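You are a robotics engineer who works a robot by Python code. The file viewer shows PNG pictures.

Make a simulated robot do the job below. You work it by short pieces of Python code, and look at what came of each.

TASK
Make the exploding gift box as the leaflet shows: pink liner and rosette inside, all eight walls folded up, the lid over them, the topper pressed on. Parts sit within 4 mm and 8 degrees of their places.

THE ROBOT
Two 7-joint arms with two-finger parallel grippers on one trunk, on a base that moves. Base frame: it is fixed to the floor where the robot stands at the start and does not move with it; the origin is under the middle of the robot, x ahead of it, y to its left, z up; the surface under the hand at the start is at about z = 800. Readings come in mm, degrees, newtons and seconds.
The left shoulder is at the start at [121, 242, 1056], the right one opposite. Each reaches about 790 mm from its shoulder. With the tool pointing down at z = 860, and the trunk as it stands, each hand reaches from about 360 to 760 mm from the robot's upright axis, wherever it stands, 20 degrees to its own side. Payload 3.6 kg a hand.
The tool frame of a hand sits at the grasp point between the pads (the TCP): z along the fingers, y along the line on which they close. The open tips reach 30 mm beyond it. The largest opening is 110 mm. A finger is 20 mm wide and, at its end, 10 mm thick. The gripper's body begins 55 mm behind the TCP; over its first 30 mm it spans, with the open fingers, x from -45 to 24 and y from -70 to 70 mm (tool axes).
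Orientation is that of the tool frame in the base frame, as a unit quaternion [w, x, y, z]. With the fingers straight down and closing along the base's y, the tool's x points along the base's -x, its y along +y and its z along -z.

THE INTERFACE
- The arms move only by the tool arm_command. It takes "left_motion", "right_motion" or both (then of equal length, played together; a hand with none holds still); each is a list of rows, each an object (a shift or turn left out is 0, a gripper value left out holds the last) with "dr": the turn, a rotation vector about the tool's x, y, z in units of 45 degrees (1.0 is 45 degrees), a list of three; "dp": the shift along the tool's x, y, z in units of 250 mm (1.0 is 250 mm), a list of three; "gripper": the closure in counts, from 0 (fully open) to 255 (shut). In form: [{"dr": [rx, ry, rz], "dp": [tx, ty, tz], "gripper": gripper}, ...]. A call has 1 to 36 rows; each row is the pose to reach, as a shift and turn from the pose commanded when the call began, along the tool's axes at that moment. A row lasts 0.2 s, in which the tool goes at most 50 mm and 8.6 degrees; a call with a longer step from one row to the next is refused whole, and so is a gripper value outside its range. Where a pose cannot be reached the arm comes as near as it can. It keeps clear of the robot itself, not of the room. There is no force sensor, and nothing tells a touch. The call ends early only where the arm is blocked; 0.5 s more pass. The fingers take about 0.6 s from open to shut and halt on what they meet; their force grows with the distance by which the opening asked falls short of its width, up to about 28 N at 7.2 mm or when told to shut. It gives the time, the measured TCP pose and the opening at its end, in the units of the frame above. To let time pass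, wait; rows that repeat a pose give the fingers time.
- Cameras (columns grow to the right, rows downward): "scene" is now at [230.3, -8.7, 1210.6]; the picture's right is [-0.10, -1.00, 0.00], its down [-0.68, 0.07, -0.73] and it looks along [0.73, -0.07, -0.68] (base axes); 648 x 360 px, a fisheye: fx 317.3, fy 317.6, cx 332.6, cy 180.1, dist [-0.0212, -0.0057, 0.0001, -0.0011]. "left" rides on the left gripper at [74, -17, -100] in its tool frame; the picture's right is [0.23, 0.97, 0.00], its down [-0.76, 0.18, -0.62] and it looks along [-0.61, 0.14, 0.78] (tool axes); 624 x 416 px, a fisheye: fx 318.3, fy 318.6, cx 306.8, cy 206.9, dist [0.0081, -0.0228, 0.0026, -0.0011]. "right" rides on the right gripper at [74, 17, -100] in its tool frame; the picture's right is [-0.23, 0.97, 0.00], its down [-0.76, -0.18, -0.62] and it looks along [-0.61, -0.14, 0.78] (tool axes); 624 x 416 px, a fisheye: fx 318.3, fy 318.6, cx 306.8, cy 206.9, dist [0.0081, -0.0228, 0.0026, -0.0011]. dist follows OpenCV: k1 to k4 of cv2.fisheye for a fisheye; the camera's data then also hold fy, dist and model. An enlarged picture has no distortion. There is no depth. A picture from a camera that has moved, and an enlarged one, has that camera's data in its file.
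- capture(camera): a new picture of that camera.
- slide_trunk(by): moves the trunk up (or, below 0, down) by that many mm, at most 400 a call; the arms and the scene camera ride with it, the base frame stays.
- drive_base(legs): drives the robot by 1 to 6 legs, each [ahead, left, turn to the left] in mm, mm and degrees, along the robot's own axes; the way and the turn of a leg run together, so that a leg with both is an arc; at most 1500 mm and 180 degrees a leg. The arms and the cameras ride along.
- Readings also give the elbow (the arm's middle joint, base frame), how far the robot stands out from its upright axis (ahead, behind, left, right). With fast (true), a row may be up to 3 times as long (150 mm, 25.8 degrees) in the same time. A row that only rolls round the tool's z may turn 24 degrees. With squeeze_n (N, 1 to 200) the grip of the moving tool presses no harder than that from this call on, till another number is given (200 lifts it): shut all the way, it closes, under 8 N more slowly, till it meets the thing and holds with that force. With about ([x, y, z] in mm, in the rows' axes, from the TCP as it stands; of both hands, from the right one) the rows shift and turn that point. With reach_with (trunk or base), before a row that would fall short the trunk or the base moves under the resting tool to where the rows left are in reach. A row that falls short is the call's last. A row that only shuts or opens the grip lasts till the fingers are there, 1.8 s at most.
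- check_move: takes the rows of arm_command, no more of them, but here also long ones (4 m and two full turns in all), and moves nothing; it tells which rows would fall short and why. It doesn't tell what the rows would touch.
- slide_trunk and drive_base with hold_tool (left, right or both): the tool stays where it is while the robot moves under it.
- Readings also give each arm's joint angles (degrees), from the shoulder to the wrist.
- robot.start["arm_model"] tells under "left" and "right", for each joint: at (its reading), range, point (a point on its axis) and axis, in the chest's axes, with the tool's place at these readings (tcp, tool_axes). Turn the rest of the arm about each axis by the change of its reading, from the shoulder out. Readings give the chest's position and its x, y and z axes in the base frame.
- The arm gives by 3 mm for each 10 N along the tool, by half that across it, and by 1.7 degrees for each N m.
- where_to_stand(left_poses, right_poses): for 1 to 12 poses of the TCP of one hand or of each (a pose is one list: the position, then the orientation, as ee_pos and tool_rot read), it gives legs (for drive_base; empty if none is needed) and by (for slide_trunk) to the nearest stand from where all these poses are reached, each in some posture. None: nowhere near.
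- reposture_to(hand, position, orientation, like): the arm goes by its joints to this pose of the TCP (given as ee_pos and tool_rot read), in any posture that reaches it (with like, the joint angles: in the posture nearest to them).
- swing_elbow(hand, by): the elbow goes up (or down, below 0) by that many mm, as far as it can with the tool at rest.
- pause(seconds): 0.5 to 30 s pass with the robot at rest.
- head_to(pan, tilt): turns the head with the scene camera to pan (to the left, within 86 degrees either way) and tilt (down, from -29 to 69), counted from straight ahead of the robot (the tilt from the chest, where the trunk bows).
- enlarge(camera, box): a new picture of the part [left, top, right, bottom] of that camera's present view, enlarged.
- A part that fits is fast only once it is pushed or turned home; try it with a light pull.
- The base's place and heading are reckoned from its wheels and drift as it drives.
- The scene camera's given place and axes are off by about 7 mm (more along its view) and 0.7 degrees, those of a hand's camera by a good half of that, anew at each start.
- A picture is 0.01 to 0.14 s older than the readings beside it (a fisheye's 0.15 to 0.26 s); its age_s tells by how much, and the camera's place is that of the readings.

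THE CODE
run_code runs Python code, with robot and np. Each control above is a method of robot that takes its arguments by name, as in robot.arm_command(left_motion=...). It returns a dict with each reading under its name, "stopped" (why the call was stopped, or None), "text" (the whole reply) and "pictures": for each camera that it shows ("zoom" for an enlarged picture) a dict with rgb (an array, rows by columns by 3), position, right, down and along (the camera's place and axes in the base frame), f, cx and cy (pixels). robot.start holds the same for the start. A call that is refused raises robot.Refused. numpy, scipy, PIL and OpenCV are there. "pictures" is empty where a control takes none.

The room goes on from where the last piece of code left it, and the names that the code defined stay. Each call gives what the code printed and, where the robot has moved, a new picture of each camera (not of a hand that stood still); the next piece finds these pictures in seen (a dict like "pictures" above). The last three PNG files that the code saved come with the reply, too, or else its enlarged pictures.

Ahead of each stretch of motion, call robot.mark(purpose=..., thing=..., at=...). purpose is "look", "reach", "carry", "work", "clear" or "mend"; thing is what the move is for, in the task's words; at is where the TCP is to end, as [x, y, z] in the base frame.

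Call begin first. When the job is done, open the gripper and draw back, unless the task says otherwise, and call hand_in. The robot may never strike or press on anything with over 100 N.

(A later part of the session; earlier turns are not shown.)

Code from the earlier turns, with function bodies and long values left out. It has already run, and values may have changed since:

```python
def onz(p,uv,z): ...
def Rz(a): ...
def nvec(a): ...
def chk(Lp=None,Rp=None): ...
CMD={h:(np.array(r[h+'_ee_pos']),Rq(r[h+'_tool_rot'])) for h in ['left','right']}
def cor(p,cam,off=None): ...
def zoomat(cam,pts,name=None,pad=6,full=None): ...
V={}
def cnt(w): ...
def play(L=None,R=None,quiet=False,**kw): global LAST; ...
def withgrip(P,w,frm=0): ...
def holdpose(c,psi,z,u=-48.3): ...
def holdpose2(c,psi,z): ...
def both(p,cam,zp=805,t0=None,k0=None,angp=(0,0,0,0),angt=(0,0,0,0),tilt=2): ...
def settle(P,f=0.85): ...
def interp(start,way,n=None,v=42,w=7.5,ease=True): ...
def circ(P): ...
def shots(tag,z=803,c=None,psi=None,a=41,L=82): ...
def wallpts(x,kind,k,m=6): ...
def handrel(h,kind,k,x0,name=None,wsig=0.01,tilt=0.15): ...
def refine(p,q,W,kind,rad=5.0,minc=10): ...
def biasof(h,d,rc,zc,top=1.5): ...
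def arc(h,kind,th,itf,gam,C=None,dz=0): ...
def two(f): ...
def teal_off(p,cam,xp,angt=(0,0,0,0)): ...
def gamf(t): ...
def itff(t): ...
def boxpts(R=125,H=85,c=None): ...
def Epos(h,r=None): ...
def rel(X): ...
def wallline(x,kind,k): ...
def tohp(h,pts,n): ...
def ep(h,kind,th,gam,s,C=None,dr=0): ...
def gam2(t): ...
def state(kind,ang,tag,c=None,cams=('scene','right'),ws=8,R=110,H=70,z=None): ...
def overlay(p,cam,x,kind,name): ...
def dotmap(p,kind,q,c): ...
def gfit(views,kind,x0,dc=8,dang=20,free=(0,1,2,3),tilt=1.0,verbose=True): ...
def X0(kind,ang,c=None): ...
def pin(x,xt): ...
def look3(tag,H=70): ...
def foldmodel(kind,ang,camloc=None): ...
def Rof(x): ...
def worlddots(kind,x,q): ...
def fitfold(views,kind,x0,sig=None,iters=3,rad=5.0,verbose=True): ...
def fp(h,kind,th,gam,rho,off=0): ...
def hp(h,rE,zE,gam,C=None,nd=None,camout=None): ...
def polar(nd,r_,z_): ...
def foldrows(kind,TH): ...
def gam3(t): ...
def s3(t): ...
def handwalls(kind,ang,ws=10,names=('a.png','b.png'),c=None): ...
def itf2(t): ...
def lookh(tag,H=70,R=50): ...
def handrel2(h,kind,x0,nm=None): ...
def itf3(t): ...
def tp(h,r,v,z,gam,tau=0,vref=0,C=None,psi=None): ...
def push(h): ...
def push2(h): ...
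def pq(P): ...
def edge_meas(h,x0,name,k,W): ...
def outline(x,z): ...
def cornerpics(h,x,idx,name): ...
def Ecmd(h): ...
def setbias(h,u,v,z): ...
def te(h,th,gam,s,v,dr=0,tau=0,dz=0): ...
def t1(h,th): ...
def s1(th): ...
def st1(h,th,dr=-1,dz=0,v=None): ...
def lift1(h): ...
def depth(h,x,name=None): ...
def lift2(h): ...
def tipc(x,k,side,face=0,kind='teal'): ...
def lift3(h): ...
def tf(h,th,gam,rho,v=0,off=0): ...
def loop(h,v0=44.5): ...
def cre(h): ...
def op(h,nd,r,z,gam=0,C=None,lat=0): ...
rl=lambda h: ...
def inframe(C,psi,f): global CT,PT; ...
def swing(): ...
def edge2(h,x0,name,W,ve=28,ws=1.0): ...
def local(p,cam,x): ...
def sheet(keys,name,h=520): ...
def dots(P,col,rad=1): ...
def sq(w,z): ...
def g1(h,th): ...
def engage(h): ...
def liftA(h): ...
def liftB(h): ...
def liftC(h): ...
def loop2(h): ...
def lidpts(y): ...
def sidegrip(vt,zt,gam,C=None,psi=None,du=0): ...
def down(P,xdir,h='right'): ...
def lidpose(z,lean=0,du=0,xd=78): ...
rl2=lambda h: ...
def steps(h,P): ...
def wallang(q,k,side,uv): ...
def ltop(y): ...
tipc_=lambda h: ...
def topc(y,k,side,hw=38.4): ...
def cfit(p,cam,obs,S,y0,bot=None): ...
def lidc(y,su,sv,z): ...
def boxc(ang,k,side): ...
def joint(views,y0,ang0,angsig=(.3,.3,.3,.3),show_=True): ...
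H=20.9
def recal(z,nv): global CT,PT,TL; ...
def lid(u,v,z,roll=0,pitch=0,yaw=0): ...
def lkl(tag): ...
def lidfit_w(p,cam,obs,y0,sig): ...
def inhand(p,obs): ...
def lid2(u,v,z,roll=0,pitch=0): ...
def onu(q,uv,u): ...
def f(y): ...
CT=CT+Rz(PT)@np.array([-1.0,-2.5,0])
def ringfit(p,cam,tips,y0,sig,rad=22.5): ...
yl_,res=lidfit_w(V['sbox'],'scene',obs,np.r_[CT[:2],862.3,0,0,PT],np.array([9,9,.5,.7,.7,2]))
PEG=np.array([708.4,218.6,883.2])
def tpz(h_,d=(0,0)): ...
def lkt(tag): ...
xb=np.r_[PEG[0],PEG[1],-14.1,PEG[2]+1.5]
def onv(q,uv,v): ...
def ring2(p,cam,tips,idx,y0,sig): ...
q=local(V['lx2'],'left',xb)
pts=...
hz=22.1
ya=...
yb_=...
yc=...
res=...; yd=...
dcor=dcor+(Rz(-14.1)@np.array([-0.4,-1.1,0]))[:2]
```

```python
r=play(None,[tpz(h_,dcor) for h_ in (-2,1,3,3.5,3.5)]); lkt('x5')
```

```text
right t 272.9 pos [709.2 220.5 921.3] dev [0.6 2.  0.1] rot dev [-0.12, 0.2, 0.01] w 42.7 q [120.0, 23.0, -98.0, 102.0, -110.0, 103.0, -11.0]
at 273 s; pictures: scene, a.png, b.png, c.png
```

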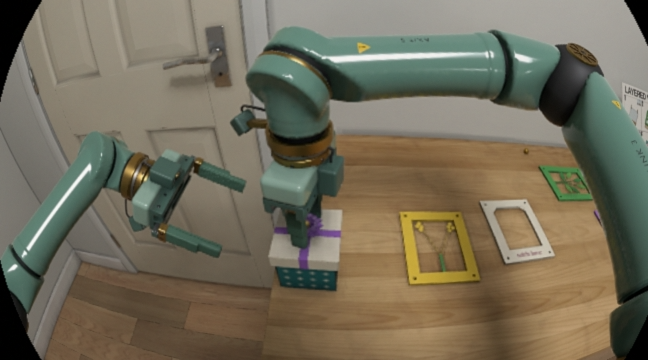

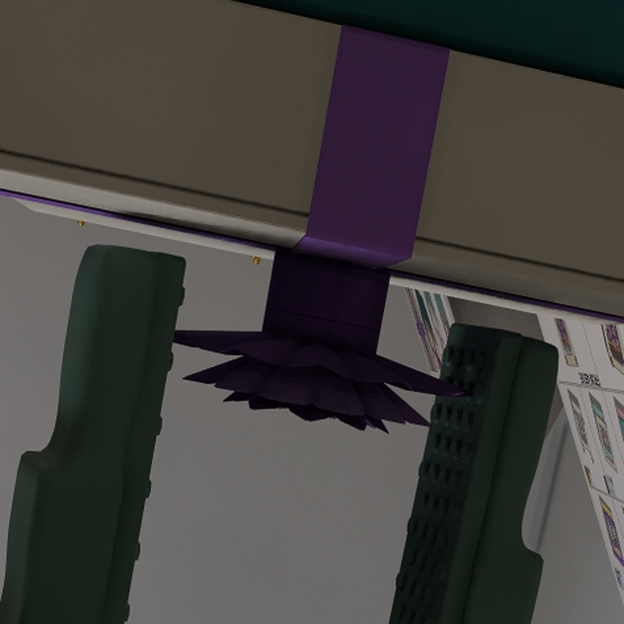

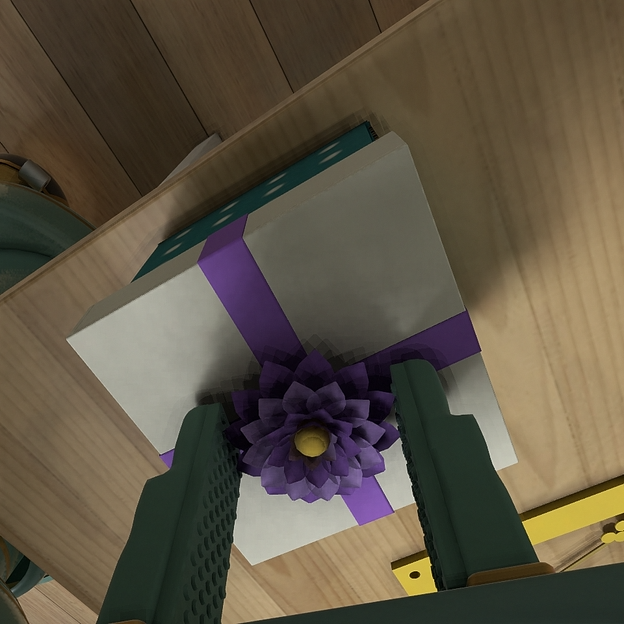

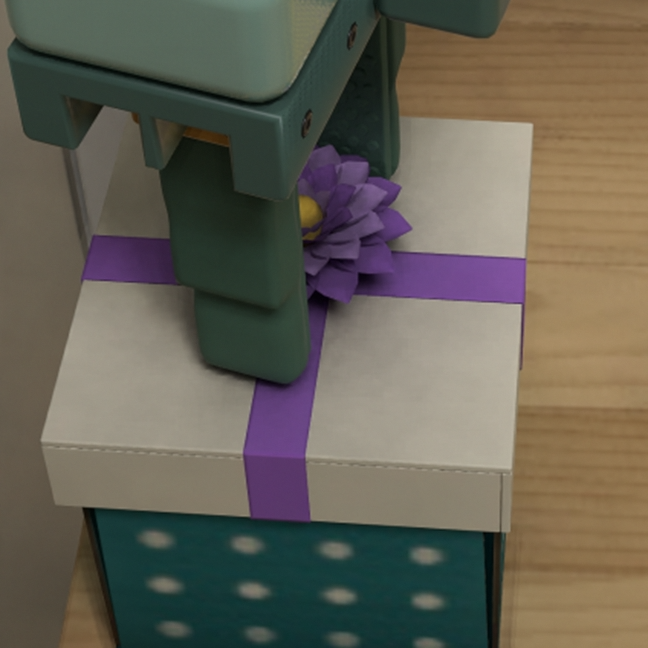

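```python
dcor=dcor+(Rz(-14.1)@np.array([-0.2,-1.0,0]))[:2]
r=play(None,[tpz(h_,dcor) for h_ in (1.5,-0.5,-2,-2.3)])
A=[tpz(-0.3,dcor)]; A+=withgrip(A,70)
up=[tpz(h_,dcor) for h_ in (8,28)]
W=interp(up[-1],[down(PEG+[0,-25,110],63),down(PEG+[-20,-150,140],66)],n=7)
Rb=up+withgrip(W,110)+[W[-1]]
Lb=interp(CMD['left'],[sidegrip(165,125,65)],n=len(Rb)-1); Lb+=[Lb[-1]]
t=chk(Lb,Rb); print(t,steps('right',Rb))
robot.mark(purpose='clear',thing='topper',at=Rb[-1][0].tolist())
r=play(None,A,squeeze_n=200)
if t.startswith('every'):
    r=play(Lb,Rb)
    r=robot.pause(seconds=2); LAST=r
    V['lf']=zoomat('left',boxpts(55,110,CT),'a.png'); V['sf']=zoomat('scene',boxpts(55,105,CT),'c.png'); V['rf']=zoomat('right',boxpts(55,105,CT),'b.png')
```

```text
right t 273.8 pos [707.3 218.8 919.1] dev [-0.8  1.3  3.7] rot dev [0.08, -0.35, -0.15] w 42.7 q [120.0, 23.0, -98.0, 103.0, -111.0, 102.0, -11.0]
every row is in reach (np.float64(38.1), np.float64(0.9))
right t 274.7 pos [707.4 219.  918.5] dev [-0.7  1.5  1.1] rot dev [0.2, 0.12, 0.1] w 70.0 q [119.0, 23.0, -98.0, 103.0, -110.0, 103.0, -11.0]
left t 276.7 pos [756.4 405.  937.4] dev [ 1.1 -0.8  0.6] rot dev [-0.12, -0.21, -0.2] w 110.0 q [82.0, 38.0, -57.0, 80.0, 161.0, -100.0, -42.0]
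right t 276.7 pos [ 688.    69.1 1024. ] dev [-0.7  1.7  1.2] rot dev [-0.03, -0.16, -0.4] w 109.9 q [138.0, 48.0, -99.0, 114.0, -105.0, 117.0, -36.0]
at 279 s; pictures: scene, right, left, a.png, c.png, b.png
```

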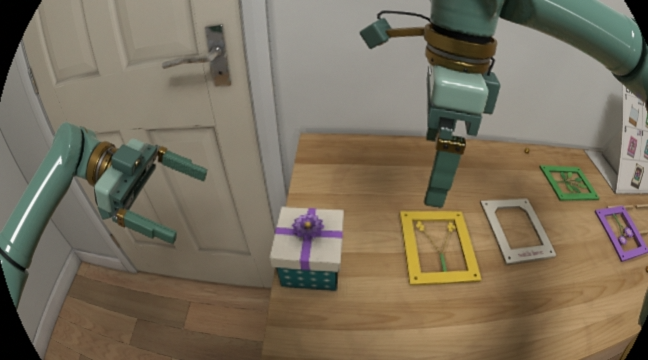

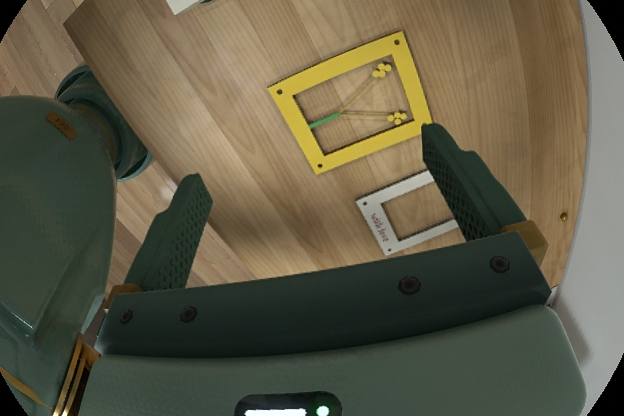

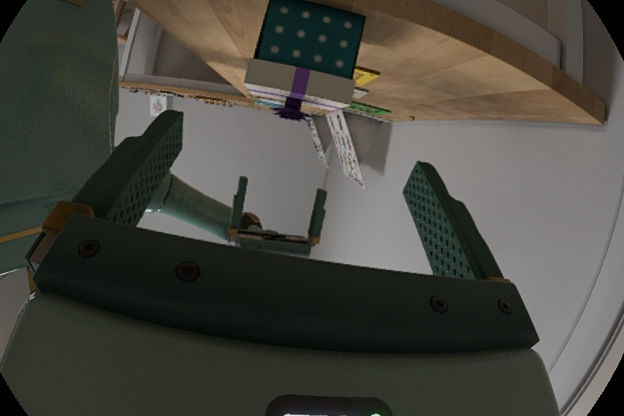

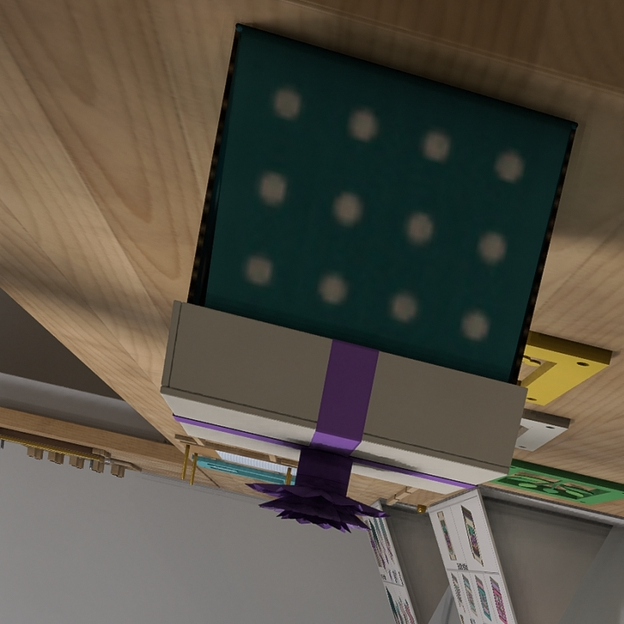

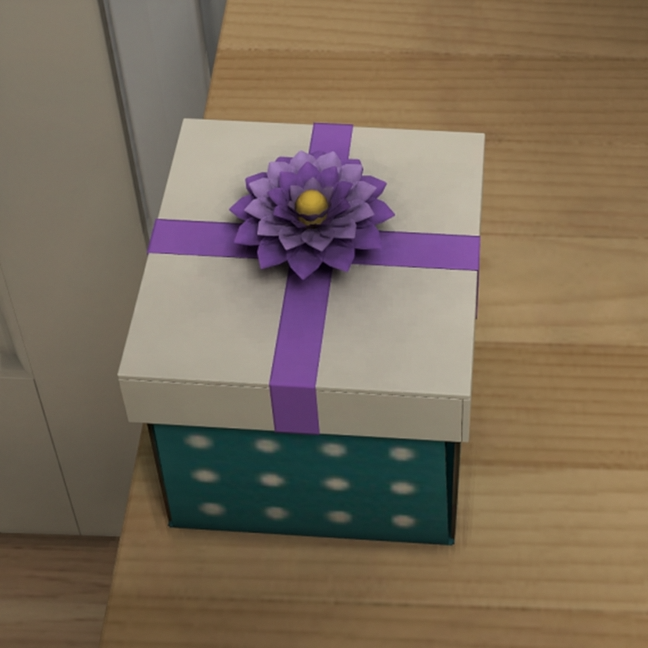

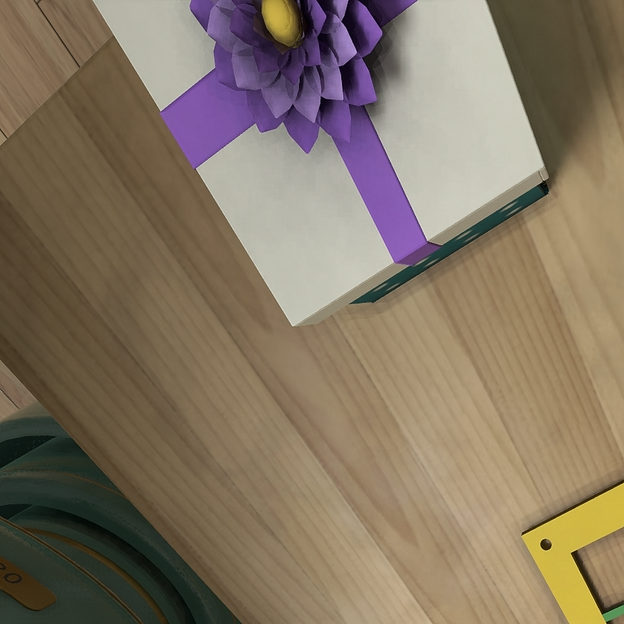

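```python
q=cor(V['sf'],'scene')
b=[onz(q,uv,799.8) for uv in ((169,527),(454,545))]; d=b[0]-b[1]; yawb=np.degrees(np.arctan2(d[1],d[0]))-90; cb=(b[0]+b[1])/2+nvec(yawb)*41.8
print('base',cb.round(1),round(yawb,1),np.linalg.norm(d).round(1))
yf,res=lidfit_w(V['sf'],'scene',[((1,1,H),(183,118.5)),((1,-1,H),(484.5,133.5)),((-1,-1,H),(470,397.5)),((-1,1,H),(118,377)),((-1,1,0),(128,421)),((-1,-1,0),(469,442))],yl_,np.array([9,9,3,2,2,3])); print('lid',yf.round(1),res,'rel',(Rz(-yawb)@(yf[:3]-cb)).round(1))
print('topper bead rel lid',(Rz(-yawb)@(onz(q,(311.5,205),yf[2]+H+17.8)-lidc(yf,0,0,H))).round(1))
ql=local(V['lf'],'left',np.r_[cb[0],cb[1],yawb,801.5])
B=[onv(ql,uv,41.8) for uv in ((237,23),(578,124))]; Lr=[onv(ql,uv,45.45) for uv in ((173,299.5),(526,388))]
print('left view: base',np.round(B,1).tolist(),'rim',np.round(Lr,1).tolist(),'lid-base',(np.mean(Lr,0)-np.mean(B,0)).round(1))
```

```text
base [708.3 218.9 799.8] -14.1 84.5
lid [707.6 218.8 862.7   0.2  -0.3 -14. ] [ 0.2 -0.2 -0.1  0.   0.3 -0.  -0.2 -0.2  0.3  0.5 -0.3 -0. ] rel [-0.7 -0.2 62.9]
topper bead rel lid [-0.2 -0.1 17.8]
left view: base [[-41.4, 41.8, -0.1], [43.4, 41.8, 0.1]] rim [[-46.0, 45.4, 62.6], [44.8, 45.4, 62.7]] lid-base [-1.6  3.6 62.6]
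at 279 s; pictures: none, as the robot has not moved
```

Request:
hand_in()

```text
Handed in.
```

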